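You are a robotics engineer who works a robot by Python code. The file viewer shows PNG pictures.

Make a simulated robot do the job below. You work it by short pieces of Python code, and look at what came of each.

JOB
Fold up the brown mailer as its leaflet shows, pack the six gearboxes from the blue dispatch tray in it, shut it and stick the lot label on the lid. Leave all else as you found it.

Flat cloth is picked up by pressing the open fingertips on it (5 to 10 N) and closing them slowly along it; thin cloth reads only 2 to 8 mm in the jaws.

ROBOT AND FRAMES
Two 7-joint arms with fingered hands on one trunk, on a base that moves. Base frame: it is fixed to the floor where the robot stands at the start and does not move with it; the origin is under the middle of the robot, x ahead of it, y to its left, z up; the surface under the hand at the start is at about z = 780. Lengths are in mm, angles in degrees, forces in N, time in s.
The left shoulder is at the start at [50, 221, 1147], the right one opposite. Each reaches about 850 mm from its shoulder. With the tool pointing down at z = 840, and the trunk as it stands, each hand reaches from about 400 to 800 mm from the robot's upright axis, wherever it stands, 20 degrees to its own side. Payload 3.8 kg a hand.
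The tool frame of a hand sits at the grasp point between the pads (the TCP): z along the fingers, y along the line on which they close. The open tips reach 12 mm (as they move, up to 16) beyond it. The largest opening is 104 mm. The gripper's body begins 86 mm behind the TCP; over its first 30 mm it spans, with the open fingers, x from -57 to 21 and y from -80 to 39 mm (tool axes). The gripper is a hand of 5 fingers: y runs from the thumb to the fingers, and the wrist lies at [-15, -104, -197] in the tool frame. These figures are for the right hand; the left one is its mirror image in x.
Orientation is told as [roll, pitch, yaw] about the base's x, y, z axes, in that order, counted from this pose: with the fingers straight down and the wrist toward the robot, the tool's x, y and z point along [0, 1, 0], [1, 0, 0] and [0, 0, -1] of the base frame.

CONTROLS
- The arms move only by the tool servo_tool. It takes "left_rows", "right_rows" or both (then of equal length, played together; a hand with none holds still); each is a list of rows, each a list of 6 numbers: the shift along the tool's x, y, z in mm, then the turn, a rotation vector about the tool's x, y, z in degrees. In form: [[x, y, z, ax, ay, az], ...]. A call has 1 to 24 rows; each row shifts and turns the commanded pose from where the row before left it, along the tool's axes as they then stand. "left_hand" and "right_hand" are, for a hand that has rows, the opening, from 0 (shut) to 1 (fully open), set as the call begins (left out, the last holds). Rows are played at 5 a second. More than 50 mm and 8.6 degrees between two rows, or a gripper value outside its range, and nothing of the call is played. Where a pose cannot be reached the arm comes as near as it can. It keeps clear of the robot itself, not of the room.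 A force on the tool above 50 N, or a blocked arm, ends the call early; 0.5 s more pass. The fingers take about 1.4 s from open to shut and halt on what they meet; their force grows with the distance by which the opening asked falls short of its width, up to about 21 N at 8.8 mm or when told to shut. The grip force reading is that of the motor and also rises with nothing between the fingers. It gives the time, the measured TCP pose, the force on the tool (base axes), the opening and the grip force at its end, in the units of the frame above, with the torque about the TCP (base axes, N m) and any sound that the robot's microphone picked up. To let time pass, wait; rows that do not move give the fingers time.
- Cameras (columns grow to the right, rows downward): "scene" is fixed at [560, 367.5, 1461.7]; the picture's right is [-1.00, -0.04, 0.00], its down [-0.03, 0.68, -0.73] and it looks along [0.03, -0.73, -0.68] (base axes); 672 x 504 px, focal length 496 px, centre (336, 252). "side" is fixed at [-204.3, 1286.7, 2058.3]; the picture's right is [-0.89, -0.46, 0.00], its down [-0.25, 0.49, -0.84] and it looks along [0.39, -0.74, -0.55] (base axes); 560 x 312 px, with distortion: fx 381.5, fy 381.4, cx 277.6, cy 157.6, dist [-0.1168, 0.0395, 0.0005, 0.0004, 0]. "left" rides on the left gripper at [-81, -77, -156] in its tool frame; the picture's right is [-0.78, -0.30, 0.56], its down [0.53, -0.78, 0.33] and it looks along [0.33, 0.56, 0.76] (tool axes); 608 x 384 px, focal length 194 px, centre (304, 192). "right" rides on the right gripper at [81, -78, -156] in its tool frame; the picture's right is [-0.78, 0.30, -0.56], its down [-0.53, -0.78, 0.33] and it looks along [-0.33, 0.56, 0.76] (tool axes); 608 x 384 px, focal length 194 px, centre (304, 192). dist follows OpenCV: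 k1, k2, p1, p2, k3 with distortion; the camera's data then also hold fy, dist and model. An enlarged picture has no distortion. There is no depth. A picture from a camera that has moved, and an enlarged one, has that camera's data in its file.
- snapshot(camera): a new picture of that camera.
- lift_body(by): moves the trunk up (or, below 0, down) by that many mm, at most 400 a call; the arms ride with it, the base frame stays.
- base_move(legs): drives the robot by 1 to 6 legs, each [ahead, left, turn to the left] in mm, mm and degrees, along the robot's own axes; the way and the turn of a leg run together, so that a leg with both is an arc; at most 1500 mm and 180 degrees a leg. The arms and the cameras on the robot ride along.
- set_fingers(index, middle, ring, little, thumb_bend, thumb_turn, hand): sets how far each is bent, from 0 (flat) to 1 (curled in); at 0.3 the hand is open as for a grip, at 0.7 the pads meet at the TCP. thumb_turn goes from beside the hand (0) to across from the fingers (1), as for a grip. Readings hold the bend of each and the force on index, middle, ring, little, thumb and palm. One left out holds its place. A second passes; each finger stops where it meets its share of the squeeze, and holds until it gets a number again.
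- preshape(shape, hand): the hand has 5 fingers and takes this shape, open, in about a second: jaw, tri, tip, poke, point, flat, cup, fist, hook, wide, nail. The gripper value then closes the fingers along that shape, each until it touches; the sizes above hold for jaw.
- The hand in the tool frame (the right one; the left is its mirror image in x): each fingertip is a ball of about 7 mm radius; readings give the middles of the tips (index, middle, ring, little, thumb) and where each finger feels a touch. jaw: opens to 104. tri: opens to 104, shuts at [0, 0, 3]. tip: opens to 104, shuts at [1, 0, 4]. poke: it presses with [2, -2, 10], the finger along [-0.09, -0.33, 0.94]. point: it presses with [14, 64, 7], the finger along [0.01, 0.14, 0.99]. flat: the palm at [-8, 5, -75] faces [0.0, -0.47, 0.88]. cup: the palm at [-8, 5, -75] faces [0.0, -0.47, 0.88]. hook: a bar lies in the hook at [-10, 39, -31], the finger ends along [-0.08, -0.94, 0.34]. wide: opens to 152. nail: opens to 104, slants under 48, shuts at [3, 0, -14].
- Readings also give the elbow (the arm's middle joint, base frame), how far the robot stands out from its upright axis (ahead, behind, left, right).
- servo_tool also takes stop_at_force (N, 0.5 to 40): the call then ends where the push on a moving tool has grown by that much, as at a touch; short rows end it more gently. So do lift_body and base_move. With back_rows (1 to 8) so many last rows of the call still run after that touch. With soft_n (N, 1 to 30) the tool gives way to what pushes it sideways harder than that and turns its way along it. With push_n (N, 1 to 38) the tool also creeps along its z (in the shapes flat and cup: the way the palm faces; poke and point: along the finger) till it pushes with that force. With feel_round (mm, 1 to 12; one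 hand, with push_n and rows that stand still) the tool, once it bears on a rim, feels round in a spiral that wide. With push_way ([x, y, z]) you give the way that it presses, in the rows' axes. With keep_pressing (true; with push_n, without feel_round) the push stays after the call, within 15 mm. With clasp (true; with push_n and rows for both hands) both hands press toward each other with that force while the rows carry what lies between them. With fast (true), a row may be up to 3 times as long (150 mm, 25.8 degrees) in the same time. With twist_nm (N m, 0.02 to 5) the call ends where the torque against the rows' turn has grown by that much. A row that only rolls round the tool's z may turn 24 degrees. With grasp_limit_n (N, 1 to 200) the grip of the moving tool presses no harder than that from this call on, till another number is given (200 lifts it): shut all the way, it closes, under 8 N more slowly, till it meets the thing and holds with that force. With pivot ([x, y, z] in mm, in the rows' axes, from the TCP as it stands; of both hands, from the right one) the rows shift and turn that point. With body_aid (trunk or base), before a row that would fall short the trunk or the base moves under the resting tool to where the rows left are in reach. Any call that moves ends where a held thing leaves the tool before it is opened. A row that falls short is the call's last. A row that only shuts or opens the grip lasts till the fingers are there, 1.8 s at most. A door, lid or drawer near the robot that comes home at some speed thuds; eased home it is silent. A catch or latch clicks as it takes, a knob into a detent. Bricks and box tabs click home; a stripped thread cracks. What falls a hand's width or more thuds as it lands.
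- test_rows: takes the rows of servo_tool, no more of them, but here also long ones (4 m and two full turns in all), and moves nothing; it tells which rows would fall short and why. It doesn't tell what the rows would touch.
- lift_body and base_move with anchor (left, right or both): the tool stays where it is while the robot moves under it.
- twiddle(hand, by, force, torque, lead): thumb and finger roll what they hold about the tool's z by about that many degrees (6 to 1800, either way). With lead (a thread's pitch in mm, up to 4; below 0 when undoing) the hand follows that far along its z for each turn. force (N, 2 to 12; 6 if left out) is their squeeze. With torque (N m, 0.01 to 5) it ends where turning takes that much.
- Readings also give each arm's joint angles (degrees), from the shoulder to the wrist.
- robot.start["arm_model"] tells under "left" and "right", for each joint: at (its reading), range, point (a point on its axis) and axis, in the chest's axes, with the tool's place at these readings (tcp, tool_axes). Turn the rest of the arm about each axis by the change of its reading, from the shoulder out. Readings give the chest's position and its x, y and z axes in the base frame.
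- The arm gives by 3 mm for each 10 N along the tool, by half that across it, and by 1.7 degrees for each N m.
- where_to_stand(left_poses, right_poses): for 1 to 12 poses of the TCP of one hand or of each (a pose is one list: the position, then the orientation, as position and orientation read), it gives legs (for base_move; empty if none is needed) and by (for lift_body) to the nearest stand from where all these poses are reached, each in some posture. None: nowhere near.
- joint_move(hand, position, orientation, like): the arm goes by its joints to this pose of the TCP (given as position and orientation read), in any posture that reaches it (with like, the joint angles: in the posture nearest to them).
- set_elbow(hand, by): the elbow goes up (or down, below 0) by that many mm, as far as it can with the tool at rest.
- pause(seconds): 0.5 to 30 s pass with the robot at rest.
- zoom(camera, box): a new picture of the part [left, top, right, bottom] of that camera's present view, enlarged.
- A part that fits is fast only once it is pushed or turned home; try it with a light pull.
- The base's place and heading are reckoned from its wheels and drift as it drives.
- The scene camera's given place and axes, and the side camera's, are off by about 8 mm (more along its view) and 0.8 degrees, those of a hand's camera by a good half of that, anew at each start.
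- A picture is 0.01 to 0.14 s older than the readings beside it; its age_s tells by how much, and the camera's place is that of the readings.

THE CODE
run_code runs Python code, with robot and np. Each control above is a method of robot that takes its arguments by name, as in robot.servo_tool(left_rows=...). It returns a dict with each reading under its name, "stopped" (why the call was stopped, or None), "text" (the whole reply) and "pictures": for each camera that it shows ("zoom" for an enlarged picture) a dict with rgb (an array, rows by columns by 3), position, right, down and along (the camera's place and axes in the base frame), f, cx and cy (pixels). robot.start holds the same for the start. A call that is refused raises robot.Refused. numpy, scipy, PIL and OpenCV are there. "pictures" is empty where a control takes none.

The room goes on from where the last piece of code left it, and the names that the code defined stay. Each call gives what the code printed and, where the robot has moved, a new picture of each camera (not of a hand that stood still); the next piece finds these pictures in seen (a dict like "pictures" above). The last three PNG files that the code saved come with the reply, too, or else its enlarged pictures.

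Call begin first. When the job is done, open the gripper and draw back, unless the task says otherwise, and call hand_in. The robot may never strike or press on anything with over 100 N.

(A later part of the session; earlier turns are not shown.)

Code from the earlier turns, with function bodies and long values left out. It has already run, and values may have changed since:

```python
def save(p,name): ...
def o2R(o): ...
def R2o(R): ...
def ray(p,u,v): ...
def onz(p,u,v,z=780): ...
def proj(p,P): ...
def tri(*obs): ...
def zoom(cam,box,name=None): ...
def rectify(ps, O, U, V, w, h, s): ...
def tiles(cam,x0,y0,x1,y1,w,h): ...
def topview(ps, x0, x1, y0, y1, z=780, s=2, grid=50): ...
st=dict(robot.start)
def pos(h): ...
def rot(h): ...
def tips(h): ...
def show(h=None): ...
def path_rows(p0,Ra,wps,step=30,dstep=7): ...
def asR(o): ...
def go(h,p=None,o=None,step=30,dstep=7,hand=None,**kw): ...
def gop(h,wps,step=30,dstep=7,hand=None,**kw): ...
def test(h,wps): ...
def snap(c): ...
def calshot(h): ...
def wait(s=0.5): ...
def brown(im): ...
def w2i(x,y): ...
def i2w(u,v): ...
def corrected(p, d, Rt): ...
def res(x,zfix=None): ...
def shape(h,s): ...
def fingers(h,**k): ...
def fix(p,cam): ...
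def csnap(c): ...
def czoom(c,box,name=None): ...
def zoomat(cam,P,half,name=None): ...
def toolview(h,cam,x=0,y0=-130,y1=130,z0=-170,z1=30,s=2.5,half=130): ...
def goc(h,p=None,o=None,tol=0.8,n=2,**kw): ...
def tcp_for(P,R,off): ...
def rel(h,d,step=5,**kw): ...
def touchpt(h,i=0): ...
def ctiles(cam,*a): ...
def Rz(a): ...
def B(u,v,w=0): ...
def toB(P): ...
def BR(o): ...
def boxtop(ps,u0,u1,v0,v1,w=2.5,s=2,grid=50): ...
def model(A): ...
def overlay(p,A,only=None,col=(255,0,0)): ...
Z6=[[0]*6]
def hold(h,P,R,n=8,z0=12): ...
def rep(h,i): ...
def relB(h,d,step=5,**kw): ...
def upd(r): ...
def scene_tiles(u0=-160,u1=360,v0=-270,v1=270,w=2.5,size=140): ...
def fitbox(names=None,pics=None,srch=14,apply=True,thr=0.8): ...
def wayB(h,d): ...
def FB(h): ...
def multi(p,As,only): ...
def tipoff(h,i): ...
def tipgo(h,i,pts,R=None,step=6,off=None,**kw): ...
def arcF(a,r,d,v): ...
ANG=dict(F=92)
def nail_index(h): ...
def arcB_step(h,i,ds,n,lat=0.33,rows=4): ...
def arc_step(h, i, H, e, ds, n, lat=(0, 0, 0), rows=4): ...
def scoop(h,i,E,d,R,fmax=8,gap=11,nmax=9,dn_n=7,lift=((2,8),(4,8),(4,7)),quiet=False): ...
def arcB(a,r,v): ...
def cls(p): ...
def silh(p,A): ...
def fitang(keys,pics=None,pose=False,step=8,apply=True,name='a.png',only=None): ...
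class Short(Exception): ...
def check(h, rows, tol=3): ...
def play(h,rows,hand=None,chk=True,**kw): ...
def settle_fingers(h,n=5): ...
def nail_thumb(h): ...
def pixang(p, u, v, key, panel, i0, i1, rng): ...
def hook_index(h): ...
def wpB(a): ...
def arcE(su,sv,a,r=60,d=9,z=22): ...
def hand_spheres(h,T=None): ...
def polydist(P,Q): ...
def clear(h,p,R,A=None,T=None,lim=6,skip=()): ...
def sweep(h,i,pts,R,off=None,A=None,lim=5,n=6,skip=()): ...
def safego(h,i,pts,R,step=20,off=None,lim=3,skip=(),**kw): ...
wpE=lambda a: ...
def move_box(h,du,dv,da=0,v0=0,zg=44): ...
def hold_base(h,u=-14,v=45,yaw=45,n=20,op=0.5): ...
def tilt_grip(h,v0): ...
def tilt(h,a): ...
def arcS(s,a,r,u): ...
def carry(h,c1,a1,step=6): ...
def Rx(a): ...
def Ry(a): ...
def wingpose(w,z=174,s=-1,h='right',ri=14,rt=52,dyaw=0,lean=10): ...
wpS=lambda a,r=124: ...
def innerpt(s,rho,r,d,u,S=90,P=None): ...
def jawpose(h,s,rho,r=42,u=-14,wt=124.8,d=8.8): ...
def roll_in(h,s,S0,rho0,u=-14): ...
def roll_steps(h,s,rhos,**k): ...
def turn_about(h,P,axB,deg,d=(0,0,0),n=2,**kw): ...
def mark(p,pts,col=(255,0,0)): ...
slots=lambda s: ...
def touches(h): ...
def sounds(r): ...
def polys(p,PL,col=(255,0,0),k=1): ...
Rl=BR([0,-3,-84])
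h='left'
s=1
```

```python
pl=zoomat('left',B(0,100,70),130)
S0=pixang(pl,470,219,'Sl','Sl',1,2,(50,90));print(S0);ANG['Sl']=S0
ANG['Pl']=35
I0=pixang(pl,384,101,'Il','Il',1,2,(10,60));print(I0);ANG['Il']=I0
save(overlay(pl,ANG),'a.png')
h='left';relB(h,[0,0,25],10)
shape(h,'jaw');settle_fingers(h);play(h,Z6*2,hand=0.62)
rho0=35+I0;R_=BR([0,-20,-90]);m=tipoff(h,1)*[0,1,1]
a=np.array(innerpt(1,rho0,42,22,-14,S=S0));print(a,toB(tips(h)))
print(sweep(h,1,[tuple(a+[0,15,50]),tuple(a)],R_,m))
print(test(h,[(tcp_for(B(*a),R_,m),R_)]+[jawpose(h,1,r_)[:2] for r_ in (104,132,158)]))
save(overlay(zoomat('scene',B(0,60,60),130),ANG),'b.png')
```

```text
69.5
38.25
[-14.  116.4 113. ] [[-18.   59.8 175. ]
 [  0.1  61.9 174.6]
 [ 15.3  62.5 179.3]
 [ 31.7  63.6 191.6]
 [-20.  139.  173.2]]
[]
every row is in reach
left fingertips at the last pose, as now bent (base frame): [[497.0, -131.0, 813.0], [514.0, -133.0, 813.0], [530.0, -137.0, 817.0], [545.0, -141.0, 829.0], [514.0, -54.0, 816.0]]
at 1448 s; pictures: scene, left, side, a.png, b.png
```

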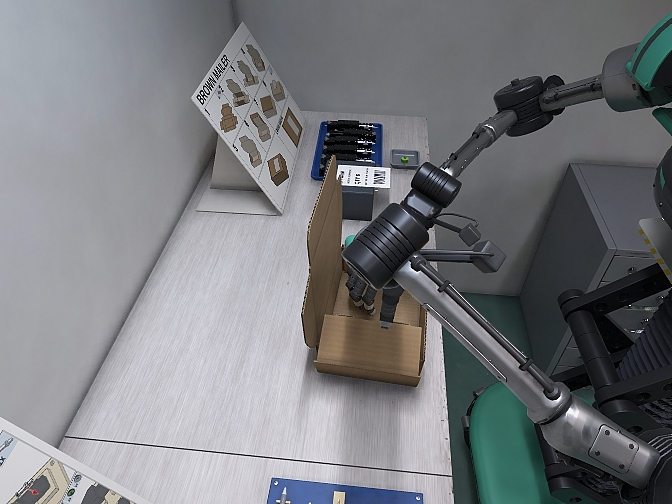

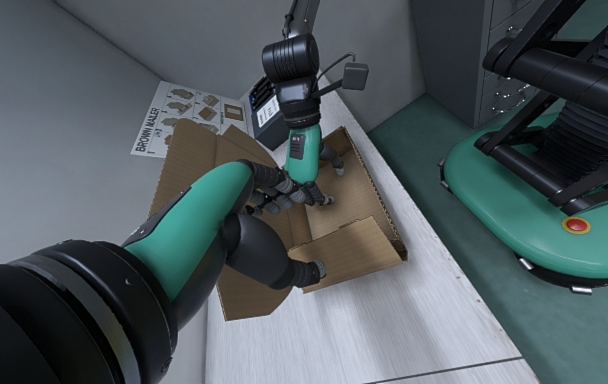

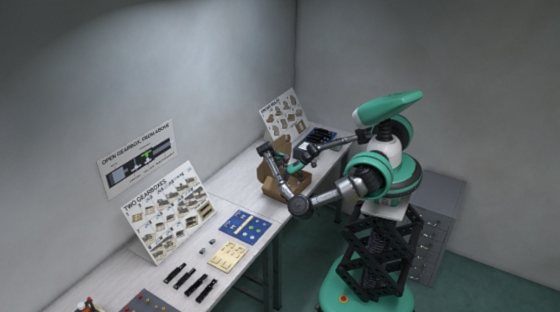

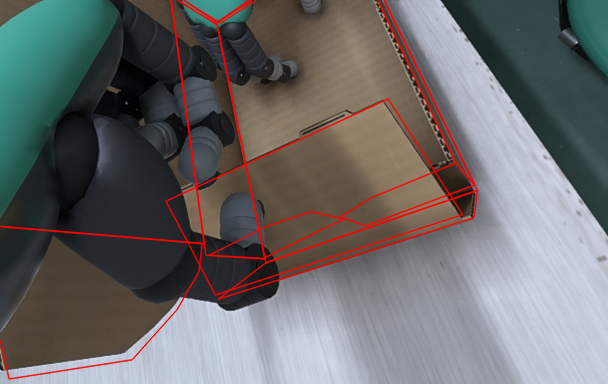

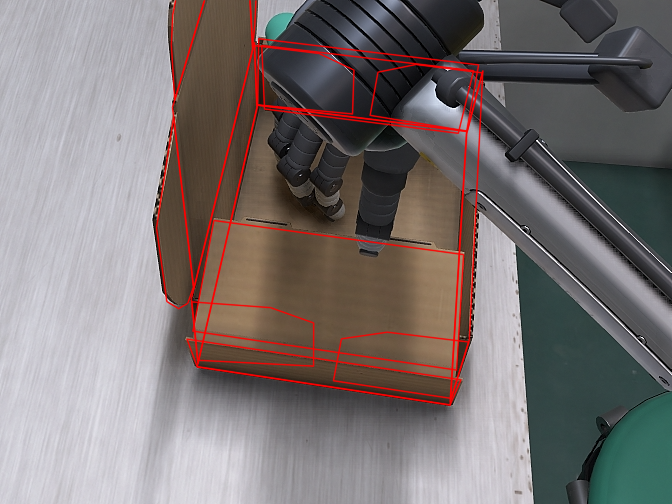

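```python
h='left';s=1;u=-14
safego(h,1,[tuple(a+[0,15,50]),tuple(a)],R_,15,m)
tipgo(h,1,[innerpt(s,rho0+1,42,8.8,u,S=S0+3),innerpt(s,76,42,8.8,u,S=81),innerpt(s,79,42,8.8,u,S=89),innerpt(s,88,42,8.8,u),innerpt(s,100,42,8.8,u)],R_,5,m);rep(h,1)
if not st['stopped']:
    roll_steps(h,s,[104],wt=130)
    roll_steps(h,s,[112,122,132,141,150])
ANG.update(Sl=90,Pl=75,Il=75)
show('right')
save(overlay(zoomat('left',B(0,100,40),110),ANG),'a.png');save(overlay(zoomat('right',B(0,100,30),110),ANG),'b.png')
```

```text
l tip [-1.9 67.  73.1] touch [-3.3 64.  66.7] F [0.6 1.5 0.5] ff [0.0, 1.4, 0.0, 0.1, 0.0, 0.0] 
104 op 0.50 w 52.0 mid [-3.3 67.1 68.7] th [-14.6 131.8  49.4] [0.0, 1.6, 0.0, 0.1, 0.0, 0.1] [-0.8 -0.   1.7] []
112 op 0.43 w 46.3 mid [-3.5 66.8 64.3] th [-15.2 126.6  50.1] [0.1, 1.1, 0.0, 0.0, 0.1, 0.0] [ 0.3 -0.5  1.4] []
122 op 0.40 w 36.8 mid [-0.6 68.9 54.3] th [-13.  121.9  49.1] [0.5, 1.2, 0.4, 0.0, 0.8, 0.0] [-0.6 -0.5  1.2] []
132 op 0.37 w 39.6 mid [-3.  70.4 50.9] th [-14.8 126.6  51.5] [0.5, 2.0, 0.3, 0.0, 0.0, 0.1] [ 0.7 -2.3  1.5] []
141 op 0.33 w 35.0 mid [-4.2 75.5 43. ] th [-13.9 121.1  44.9] [1.6, 1.0, 1.0, 0.1, 2.9, 0.1] [-0.6  0.   4.6] []
150 op 0.29 w 28.8 mid [-2.9 81.6 39. ] th [-13.8 123.7  40.2] [2.2, 0.5, 0.3, 0.1, 2.2, 0.0] [0.  0.4 4.4] []
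R p [ 495.7 -236.4  794.8] o [ 0.  -0.1 37. ] F [ 0.2  0.8 24. ] w 44.1 ff [8.5, 10.8, 0.0, 0.0, 4.5, 0.0] t 1461.8
at 1462 s; pictures: scene, left, side, a.png, b.png
```

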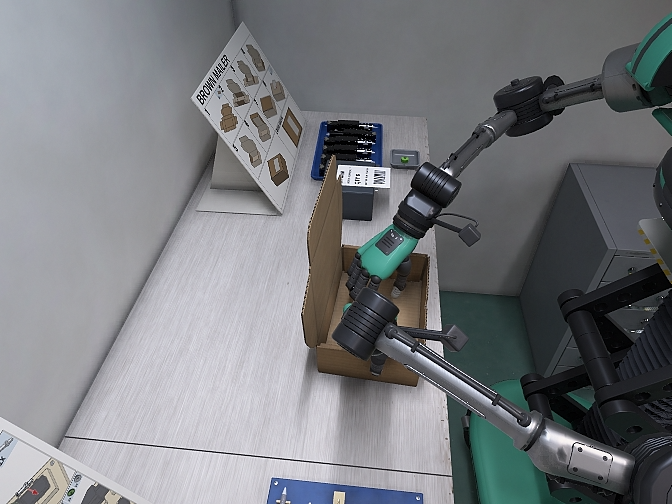

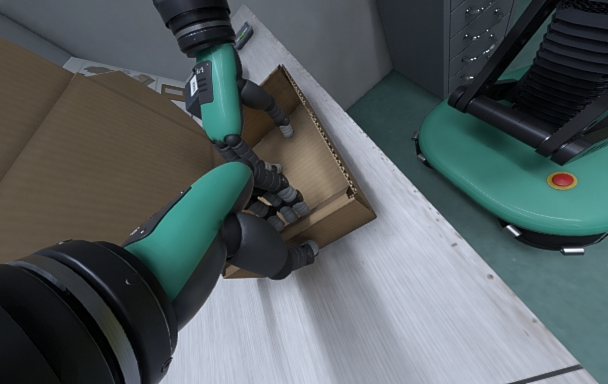

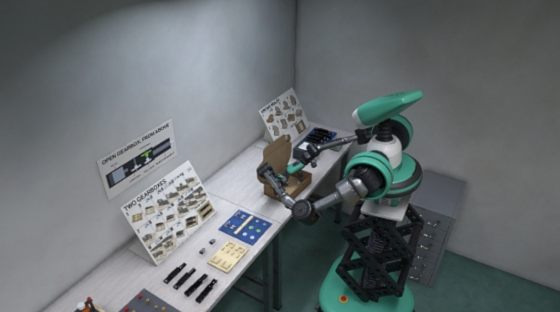

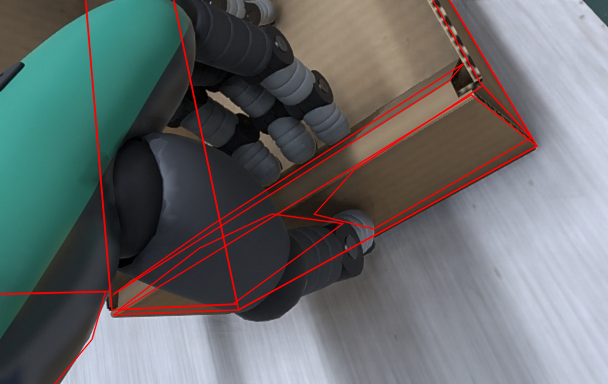

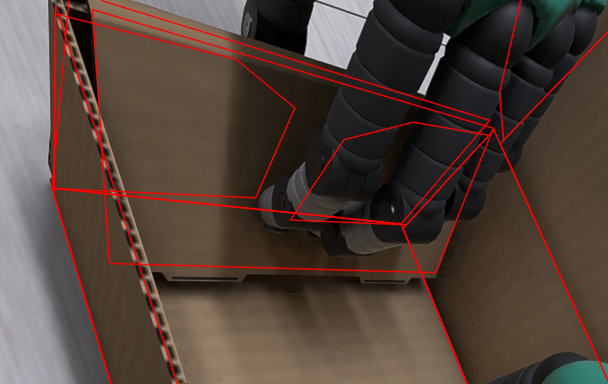

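```python
h='left';s=1
def stat(h,tag=''):
    t=toB(tips(h));print(tag,'w %.1f'%st[h+'_width'],'idx',t[0],'mid',t[1],'th',t[4],st[h+'_finger forces'],np.round(FB(h),1))
relB(h,[0,0,1.0],1)
r=play(h,Z6*3,hand=0.22);stat(h,'.22')
relB(h,[0,6,-1.5],2);stat(h)
r=play(h,Z6*3,hand=0.12);stat(h,'.12');sounds(r)
save(zoomat('right',B(0,100,30),110),'a.png')
relB(h,[0,2,0],2)
r=play(h,Z6*4,hand=0.0);stat(h,'0');sounds(r)
save(zoomat('right',B(0,100,30),110),'b.png')
```

```text
.22 w 23.1 idx [-20.7  88.2  35.4] mid [-2.8 87.8 36. ] th [-14.7 122.   37.7] [2.3, 0.2, 0.0, 0.1, 7.4, 0.0] [0.3 3.7 1.6]
 w 23.3 idx [-20.3  87.8  36.5] mid [-2.9 87.4 36.4] th [-14.4 123.8  39.8] [1.4, 0.4, 0.7, 0.0, 0.1, 0.0] [ 0.2 -1.9 -0.2]
.12 w 19.7 idx [-19.2  92.4  35.5] mid [-2.5 91.9 36.2] th [-13.2 122.6  38.3] [7.7, 3.0, 1.9, 0.1, 14.8, 0.0] [ 0.3 -0.3  0.4]
0 w 18.4 idx [-19.4  92.   34.2] mid [-2.9 92.5 35. ] th [-13.7 122.4  37.4] [10.1, 5.8, 2.4, 0.0, 15.6, 0.0] [ 0.4 -3.3  0. ]
at 1469 s; pictures: scene, left, side, a.png, b.png
```

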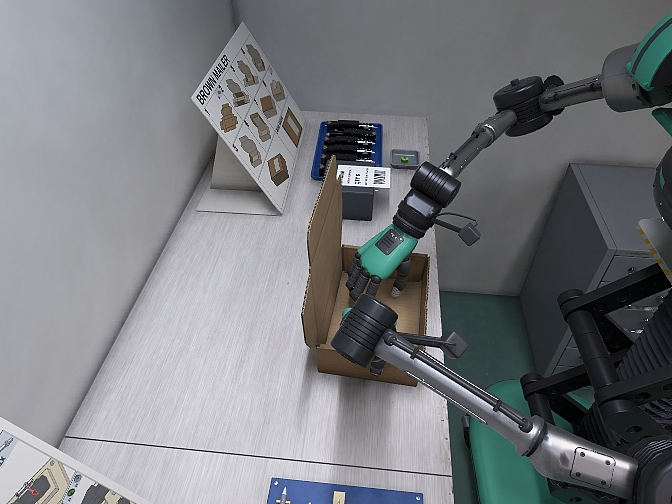

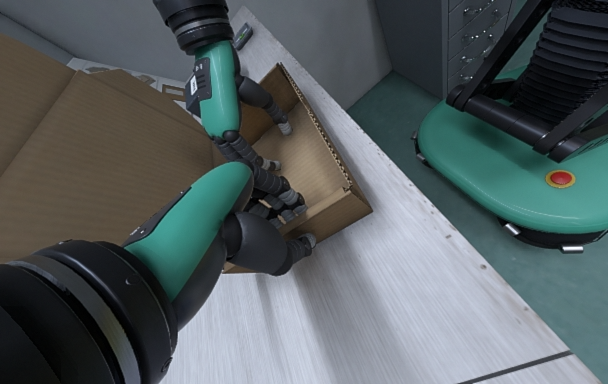

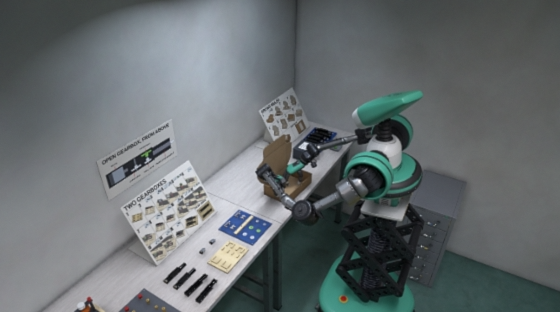

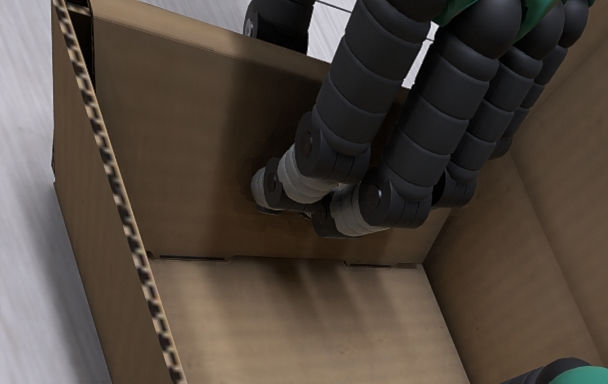

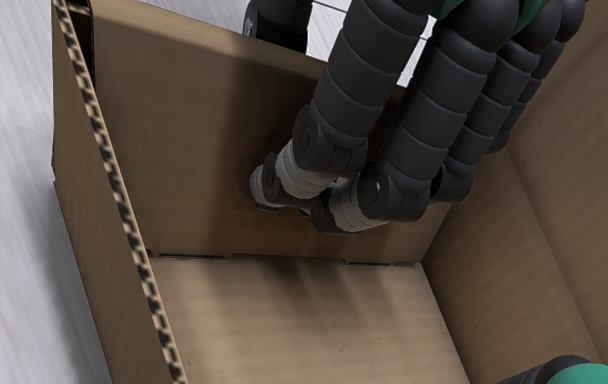

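```python
h='left';ims=[]
for k in range(6):
    F=FB(h);t=tips(h);P=(np.array(t[0])+t[1])/4+np.array(t[4])/2
    dv=np.clip(0.25*(F[1]+4)+0.5,-1,2);dz=np.clip(0.3*(F[2]+0.5),-1,1)
    r=turn_about(h,P,(1,0,0),-4,d=(0,dv,dz));stat(h,'%d dv %.1f dz %.1f'%(k,dv,dz));sounds(r)
    ims.append(zoomat('right',B(0,105,20),70)['rgb'])
    if r['stopped'] or st[h+'_width']<11.5: break
show('right')
while len(ims)%2: ims.append(ims[-1]*0)
save(np.vstack([np.hstack(ims[i:i+2]) for i in range(0,len(ims),2)]),'a.png')
```

```text
0 dv 0.7 dz 0.2 w 18.0 idx [-20.6  93.1  35.3] mid [-4.1 93.6 36.1] th [-14.3 123.   37.2] [9.3, 5.1, 2.5, 0.0, 15.8, 0.0] [-0.9 -3.1  0.2]
1 dv 0.7 dz 0.2 w 17.7 idx [-20.6  94.3  36.4] mid [-3.6 93.1 37.3] th [-15.3 122.7  37. ] [9.1, 5.7, 3.1, 0.3, 17.2, 0.0] [ 0.8 -3.  -0.4]
2 dv 0.7 dz 0.0 w 17.2 idx [-19.5  94.1  37.5] mid [-2.4 94.2 37.1] th [-13.  120.8  37. ] [9.1, 4.5, 3.4, 2.6, 18.1, 0.1] [ 0.1 -3.   2.1]
3 dv 0.7 dz 0.8 w 17.2 idx [-18.4  96.3  39. ] mid [-2.5 95.8 40.2] th [-12.8 121.2  36.5] [8.7, 4.5, 3.2, 2.6, 18.4, 0.0] [ 1.4 -2.7 -0.1]
4 dv 0.8 dz 0.1 w 16.9 idx [-19.8  97.7  40.1] mid [-3.4 96.3 41.6] th [-14.2 121.4  35.5] [8.4, 4.2, 3.0, 3.8, 18.9, 0.1] [ 0.5 -3.5  0.4]
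5 dv 0.6 dz 0.3 w 16.7 idx [-19.8  99.3  41.2] mid [-2.9 99.1 41.5] th [-14.  122.6  35. ] [8.5, 4.4, 3.8, 5.4, 19.5, 0.1] [-1.1 -3.1 -0.3]
R p [ 493.9 -237.2  794.3] o [ 0.2  0.  37.1] F [ 0.1  0.2 25.1] w 44.6 ff [8.9, 8.2, 0.1, 0.1, 7.7, 0.1] t 1474.3
at 1474 s; pictures: scene, left, side, a.png
```

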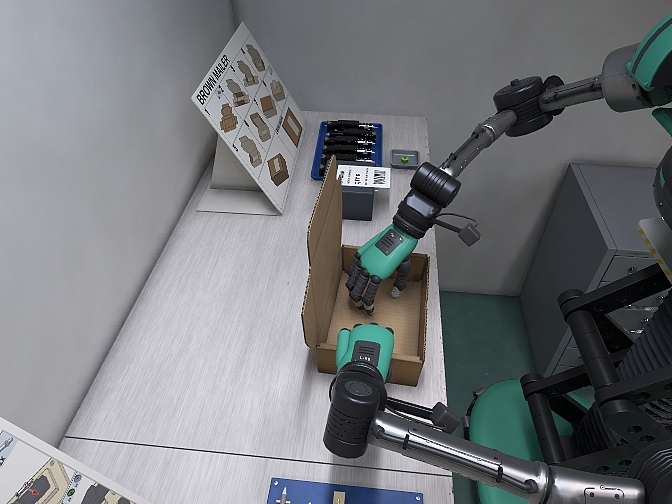

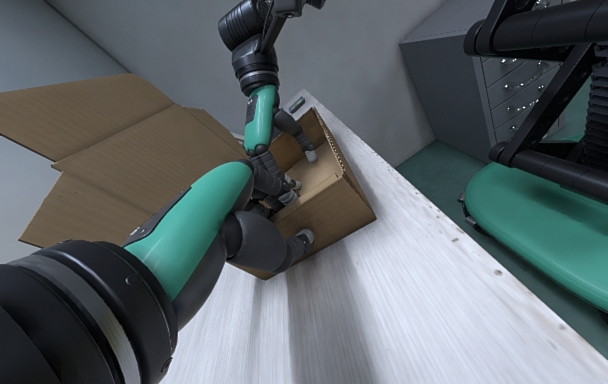

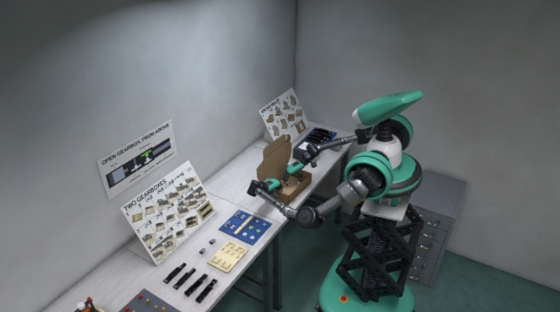

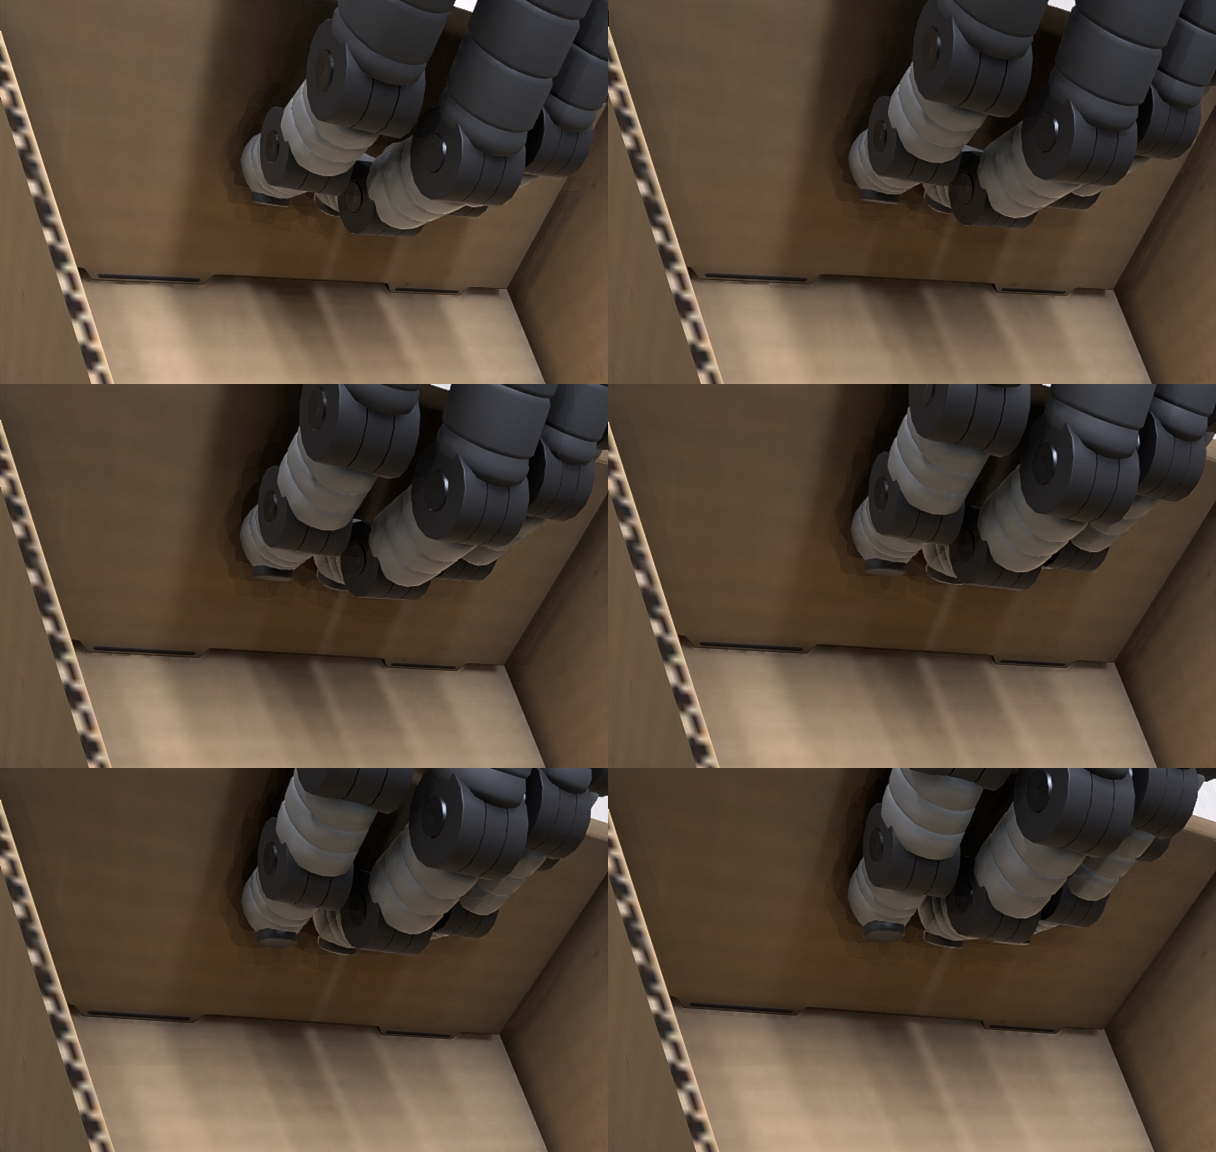

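```python
zr=zoomat('right',B(0,105,20),70)
save(polys(zr,slots(1)+[[(75.7,-100,3),(75.7,113,3)]],k=2),'a.png')
save(overlay(zoomat('scene',B(0,60,40),110),dict(ANG,Pl=88,Il=88)),'b.png')
save(overlay(zoomat('left',B(-40,110,30),90),dict(ANG,Pl=88,Il=88)),'c.png')
```

```text
at 1474 s; pictures: a.png, b.png, c.png
```

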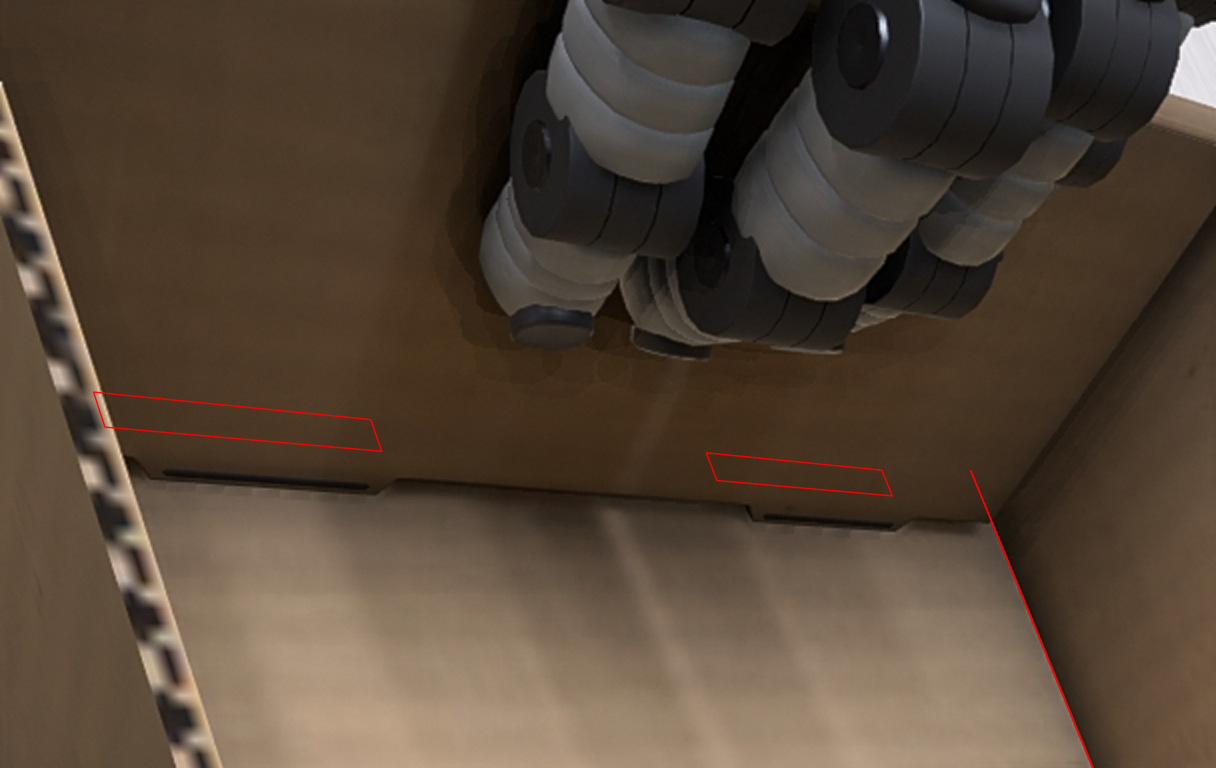

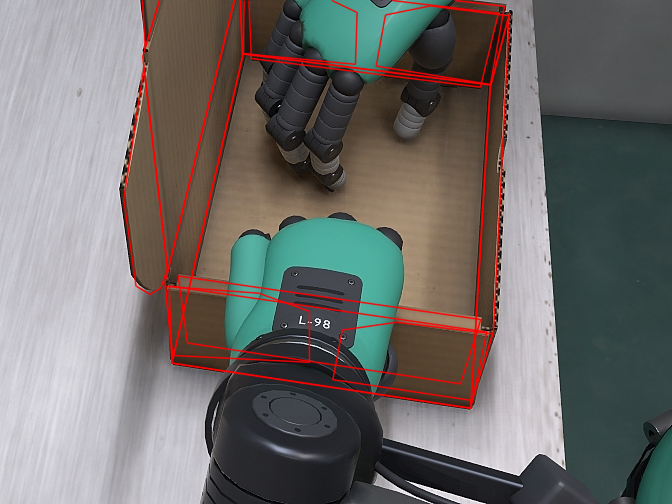

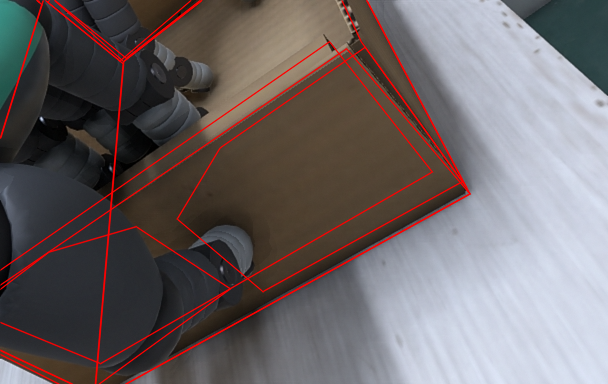

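```python
h='left';ims=[]
for k in range(6):
    F=FB(h)
    dv=np.clip(0.4*(F[1]+6),-1,1.5);dz=np.clip(0.3*(F[2]+2.5),-1,1)
    r=relB(h,[0,dv,dz],0.8);stat(h,'%d dv %.1f dz %.1f'%(k,dv,dz));sounds(r)
    ims.append(polys(zoomat('right',B(0,105,20),70),slots(1)))
    if r['stopped'] or st[h+'_width']<11.5: break
show('right')
while len(ims)%2: ims.append(ims[-1]*0)
save(np.vstack([np.hstack(ims[i:i+2]) for i in range(0,len(ims),2)]),'a.png')
save(overlay(zoomat('left',B(-40,110,30),90),dict(ANG,Pl=88,Il=88)),'c.png')
```

```text
0 dv 1.2 dz 0.7 w 16.3 idx [-19.6  99.2  41.7] mid [-2.9 99.4 41.6] th [-14.7 121.   35.1] [8.9, 4.5, 4.0, 5.5, 18.0, 0.1] [ 0.1 -6.1  0.2]
1 dv -0.1 dz 0.8 w 16.7 idx [-19.8  99.3  41.9] mid [-3.1 99.4 41.8] th [-14.8 121.1  35.3] [8.4, 4.1, 3.5, 5.5, 16.3, 0.0] [ 1.5 -6.8 -0.4]
2 dv -0.3 dz 0.6 w 16.5 idx [-20.4 100.1  41.6] mid [-3.3 99.2 41.9] th [-14.5 122.6  35.4] [8.1, 3.9, 3.2, 5.1, 16.4, 0.0] [ 2.6 -5.6  0.1]
3 dv 0.2 dz 0.8 w 16.5 idx [-20.4 100.2  41.7] mid [-3.3 99.3 42. ] th [-14.5 122.7  35.5] [8.1, 3.9, 3.3, 5.3, 14.9, 0.0] [ 1.8 -6.8 -1.4]
4 dv -0.3 dz 0.3 w 16.0 idx [-20.1 100.7  40. ] mid [ -3.4 100.3  42.6] th [-14.4 122.6  35.5] [7.4, 3.6, 3.8, 6.0, 14.8, 0.1] [ 1.  -6.1 -2. ]
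5 dv -0.0 dz 0.1 w 14.8 idx [-19.8 100.6  40.9] mid [ -4.4 101.   42.5] th [-14.4 122.7  35.6] [8.6, 4.2, 3.1, 5.0, 14.8, 0.0] [-1.3 -7.2 -2. ]
R p [ 494.1 -236.8  794.7] o [ 0.3 -0.1 36.9] F [ 0.1  0.6 26.2] w 42.8 ff [13.2, 5.5, 0.0, 0.1, 6.8, 0.1] t 1478.1
at 1478 s; pictures: scene, side, a.png, c.png
```

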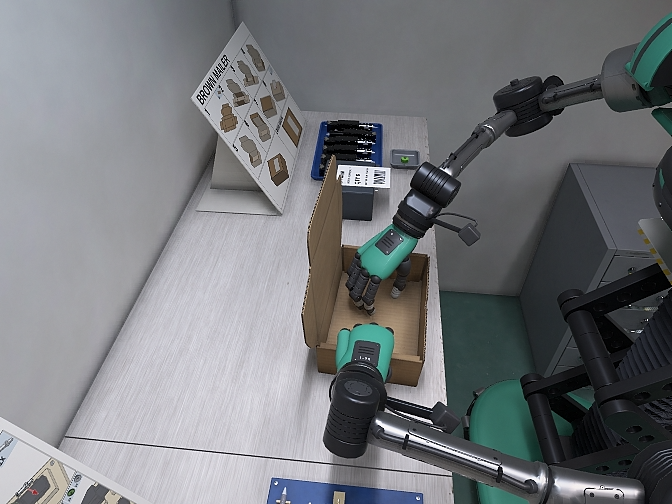

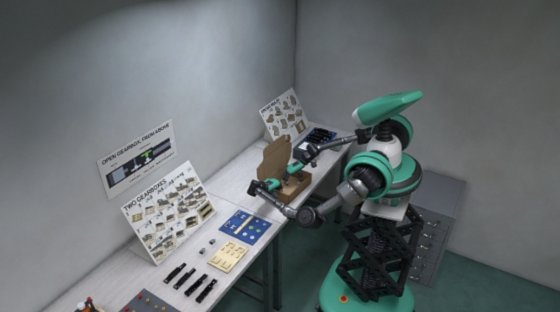

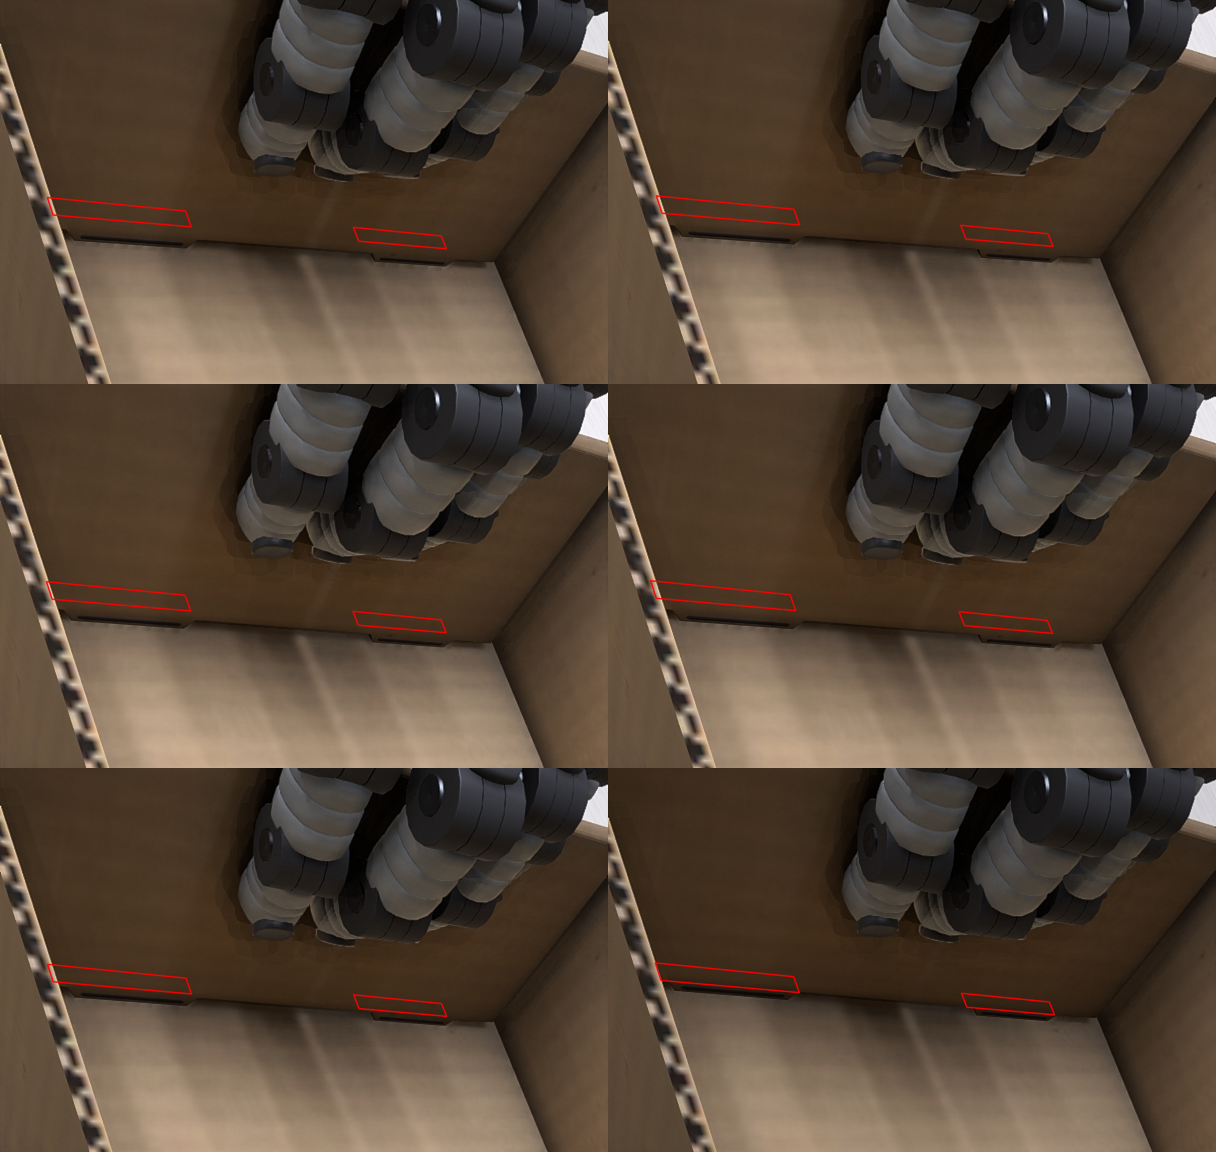

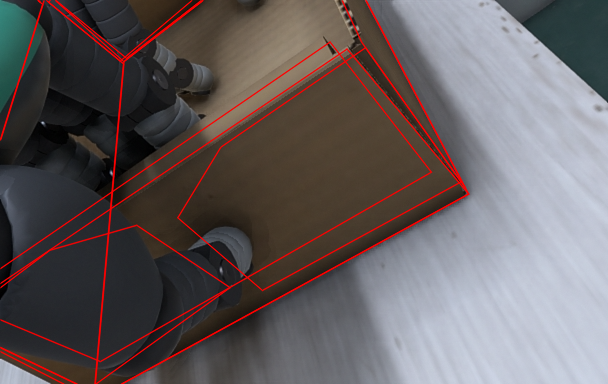

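```python
h='left';ims=[]
for k in range(4):
    F=FB(h)
    dv=np.clip(0.4*(F[1]+6.5),-1,1.5);dz=np.clip(0.3*(F[2]+3),-1,1)
    r=relB(h,[0,dv,dz],0.4);stat(h,'%d dv %.1f dz %.1f'%(k,dv,dz));sounds(r)
    ims.append(polys(zoomat('right',B(0,105,20),70),slots(1)))
    if r['stopped'] or st[h+'_width']<10.5: break
show('right')
while len(ims)%2: ims.append(ims[-1]*0)
save(np.vstack([np.hstack(ims[i:i+2]) for i in range(0,len(ims),2)]),'a.png')
save(overlay(zoomat('left',B(-40,110,30),90),dict(ANG,Pl=88,Il=88)),'c.png')
```

```text
0 dv -0.3 dz 0.3 w 14.4 idx [-19.9 101.   40.3] mid [ -4.5 101.1  42.6] th [-15.2 122.6  35.9] [8.3, 3.9, 2.7, 5.0, 14.0, 0.0] [-0.  -5.7 -2.1]
1 dv 0.3 dz 0.3 w 12.6 idx [-20.9 105.   41.5] mid [ -4.7 104.6  42.2] th [-16.2 124.2  35.8] [7.7, 3.3, 2.5, 5.7, 14.3, 0.0] [ 0.7 -4.2 -2.8]
2 dv 0.9 dz 0.1 w 12.0 idx [-21.8 104.8  41.1] mid [ -3.5 103.9  41.5] th [-15.9 124.3  35.9] [9.0, 3.5, 2.7, 6.8, 15.2, 0.0] [-1.1 -6.5 -2.8]
3 dv -0.0 dz 0.1 w 12.0 idx [-21.8 104.8  41.1] mid [ -3.5 103.8  41.5] th [-16.  124.3  35.9] [8.7, 3.6, 2.8, 6.9, 15.5, 0.0] [ 1.  -5.8 -1.8]
R p [ 493.8 -236.9  794.7] o [ 0.2  0.  37.1] F [-0.7  0.9 25.6] w 42.5 ff [10.1, 9.8, 0.2, 0.0, 6.5, 0.0] t 1481.1
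at 1481 s; pictures: scene, left, side, a.png, c.png
```

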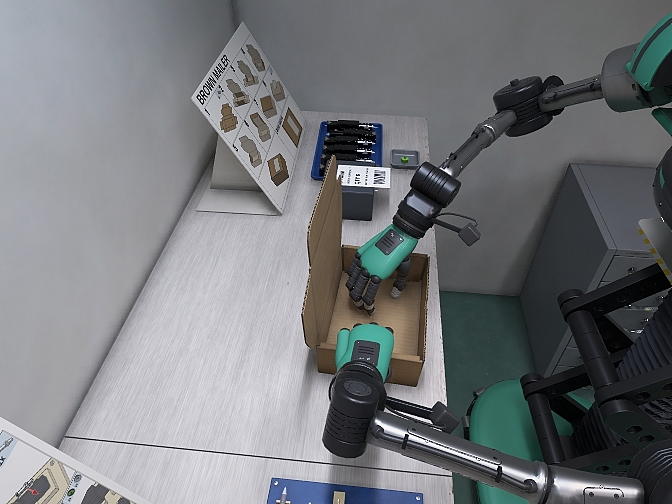

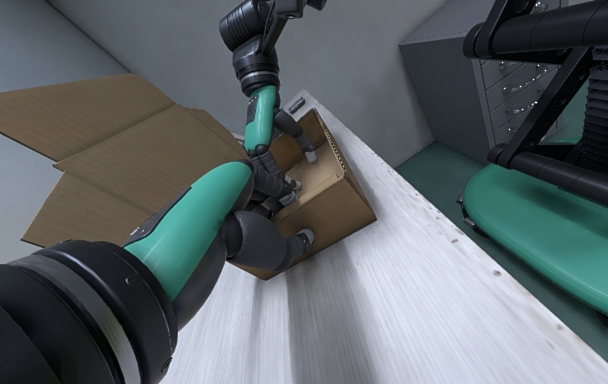

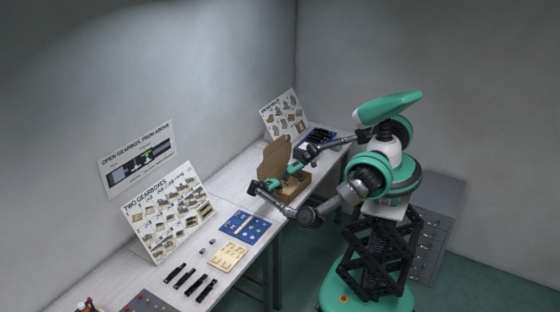

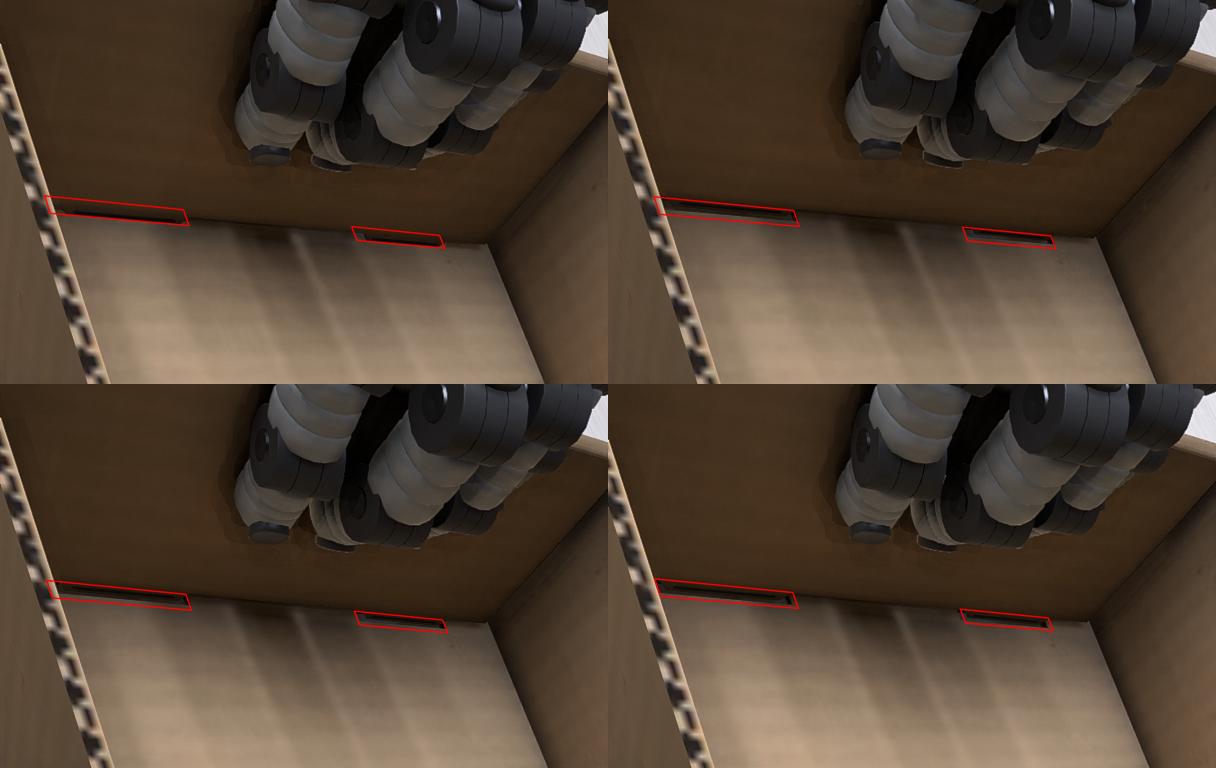

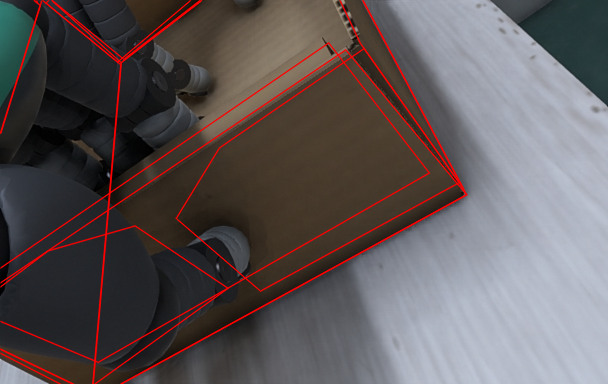

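```python
h='left';ims=[]
for k in range(8):
    F=FB(h);t=tips(h);P=(np.array(t[0])+t[1])/4+np.array(t[4])/2
    dv=np.clip(0.25*(F[1]+1.5),-1,1);dz=np.clip(0.3*(F[2]-min(2+2*k,10)),-1.5,0.7)
    r=turn_about(h,P,(1,0,0),4 if k<7 else 2,d=(0,dv,dz));stat(h,'%d dv %.1f dz %.1f'%(k,dv,dz));sounds(r)
    if k%2: ims.append(zoomat('right',B(0,105,20),70)['rgb'])
    if r['stopped']: break
show('right')
while len(ims)%2: ims.append(ims[-1]*0)
save(np.vstack([np.hstack(ims[i:i+2]) for i in range(0,len(ims),2)]),'a.png')
```

```text
0 dv -1.0 dz -1.1 w 11.8 idx [-21.8 104.6  40.5] mid [ -4.2 103.9  42.7] th [-16.  124.3  36.6] [8.1, 3.5, 1.9, 4.8, 13.9, 0.0] [ 2.6 -3.9 -0.3]
1 dv -0.6 dz -1.3 w 11.5 idx [-21.5 104.4  39.6] mid [ -4.9 103.9  41.3] th [-15.6 123.3  36.6] [7.9, 3.8, 1.7, 3.8, 13.4, 0.0] [-0.6 -3.9  0.1]
2 dv -0.6 dz -1.5 w 9.3 idx [-19.  102.5  40.1] mid [ -2.1 102.1  41.7] th [-13.3 121.7  38. ] [8.3, 3.7, 1.4, 3.8, 15.7, 0.0] [ 0.  -1.6  0.2]
3 dv -0.0 dz -1.5 w 8.6 idx [-19.1 102.6  39.3] mid [ -2.2 102.1  41. ] th [-13.5 121.4  38.6] [9.0, 4.0, 1.2, 2.7, 15.0, 0.0] [ 1.4 -2.1  4.6]
4 dv -0.2 dz -1.5 w 8.4 idx [-18.8 102.5  38.3] mid [ -1.9 101.9  39.9] th [-13.4 121.8  38.4] [9.6, 4.4, 1.1, 1.9, 15.6, 0.0] [-1.3 -1.4  5.5]
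5 dv 0.0 dz -1.3 w 7.5 idx [-19.  102.7  37. ] mid [ -1.9 103.1  39. ] th [-12.8 121.5  37.9] [10.5, 4.9, 0.9, 1.4, 16.4, 0.1] [-3.2 -1.1  7.4]
6 dv 0.1 dz -0.8 w 7.0 idx [-19.3 102.5  36.2] mid [ -2.2 102.7  38.2] th [-13.2 121.2  38.4] [11.5, 5.0, 0.8, 0.5, 16.5, 0.0] [-0.6 -1.8  9.6]
7 dv -0.1 dz -0.1 w 7.0 idx [-19.3 102.5  35.7] mid [ -2.2 102.7  37.8] th [-13.1 121.1  38.6] [12.9, 4.6, 1.4, 0.0, 16.9, 0.1] [-0.4 -1.8 11.1]
R p [ 495.1 -237.7  794.8] o [ 0.1  0.1 37. ] F [ 1.9  2.4 24.1] w 44.6 ff [6.8, 9.8, 0.1, 0.0, 7.4, 0.1] t 1487.7
at 1488 s; pictures: scene, left, side, a.png
```

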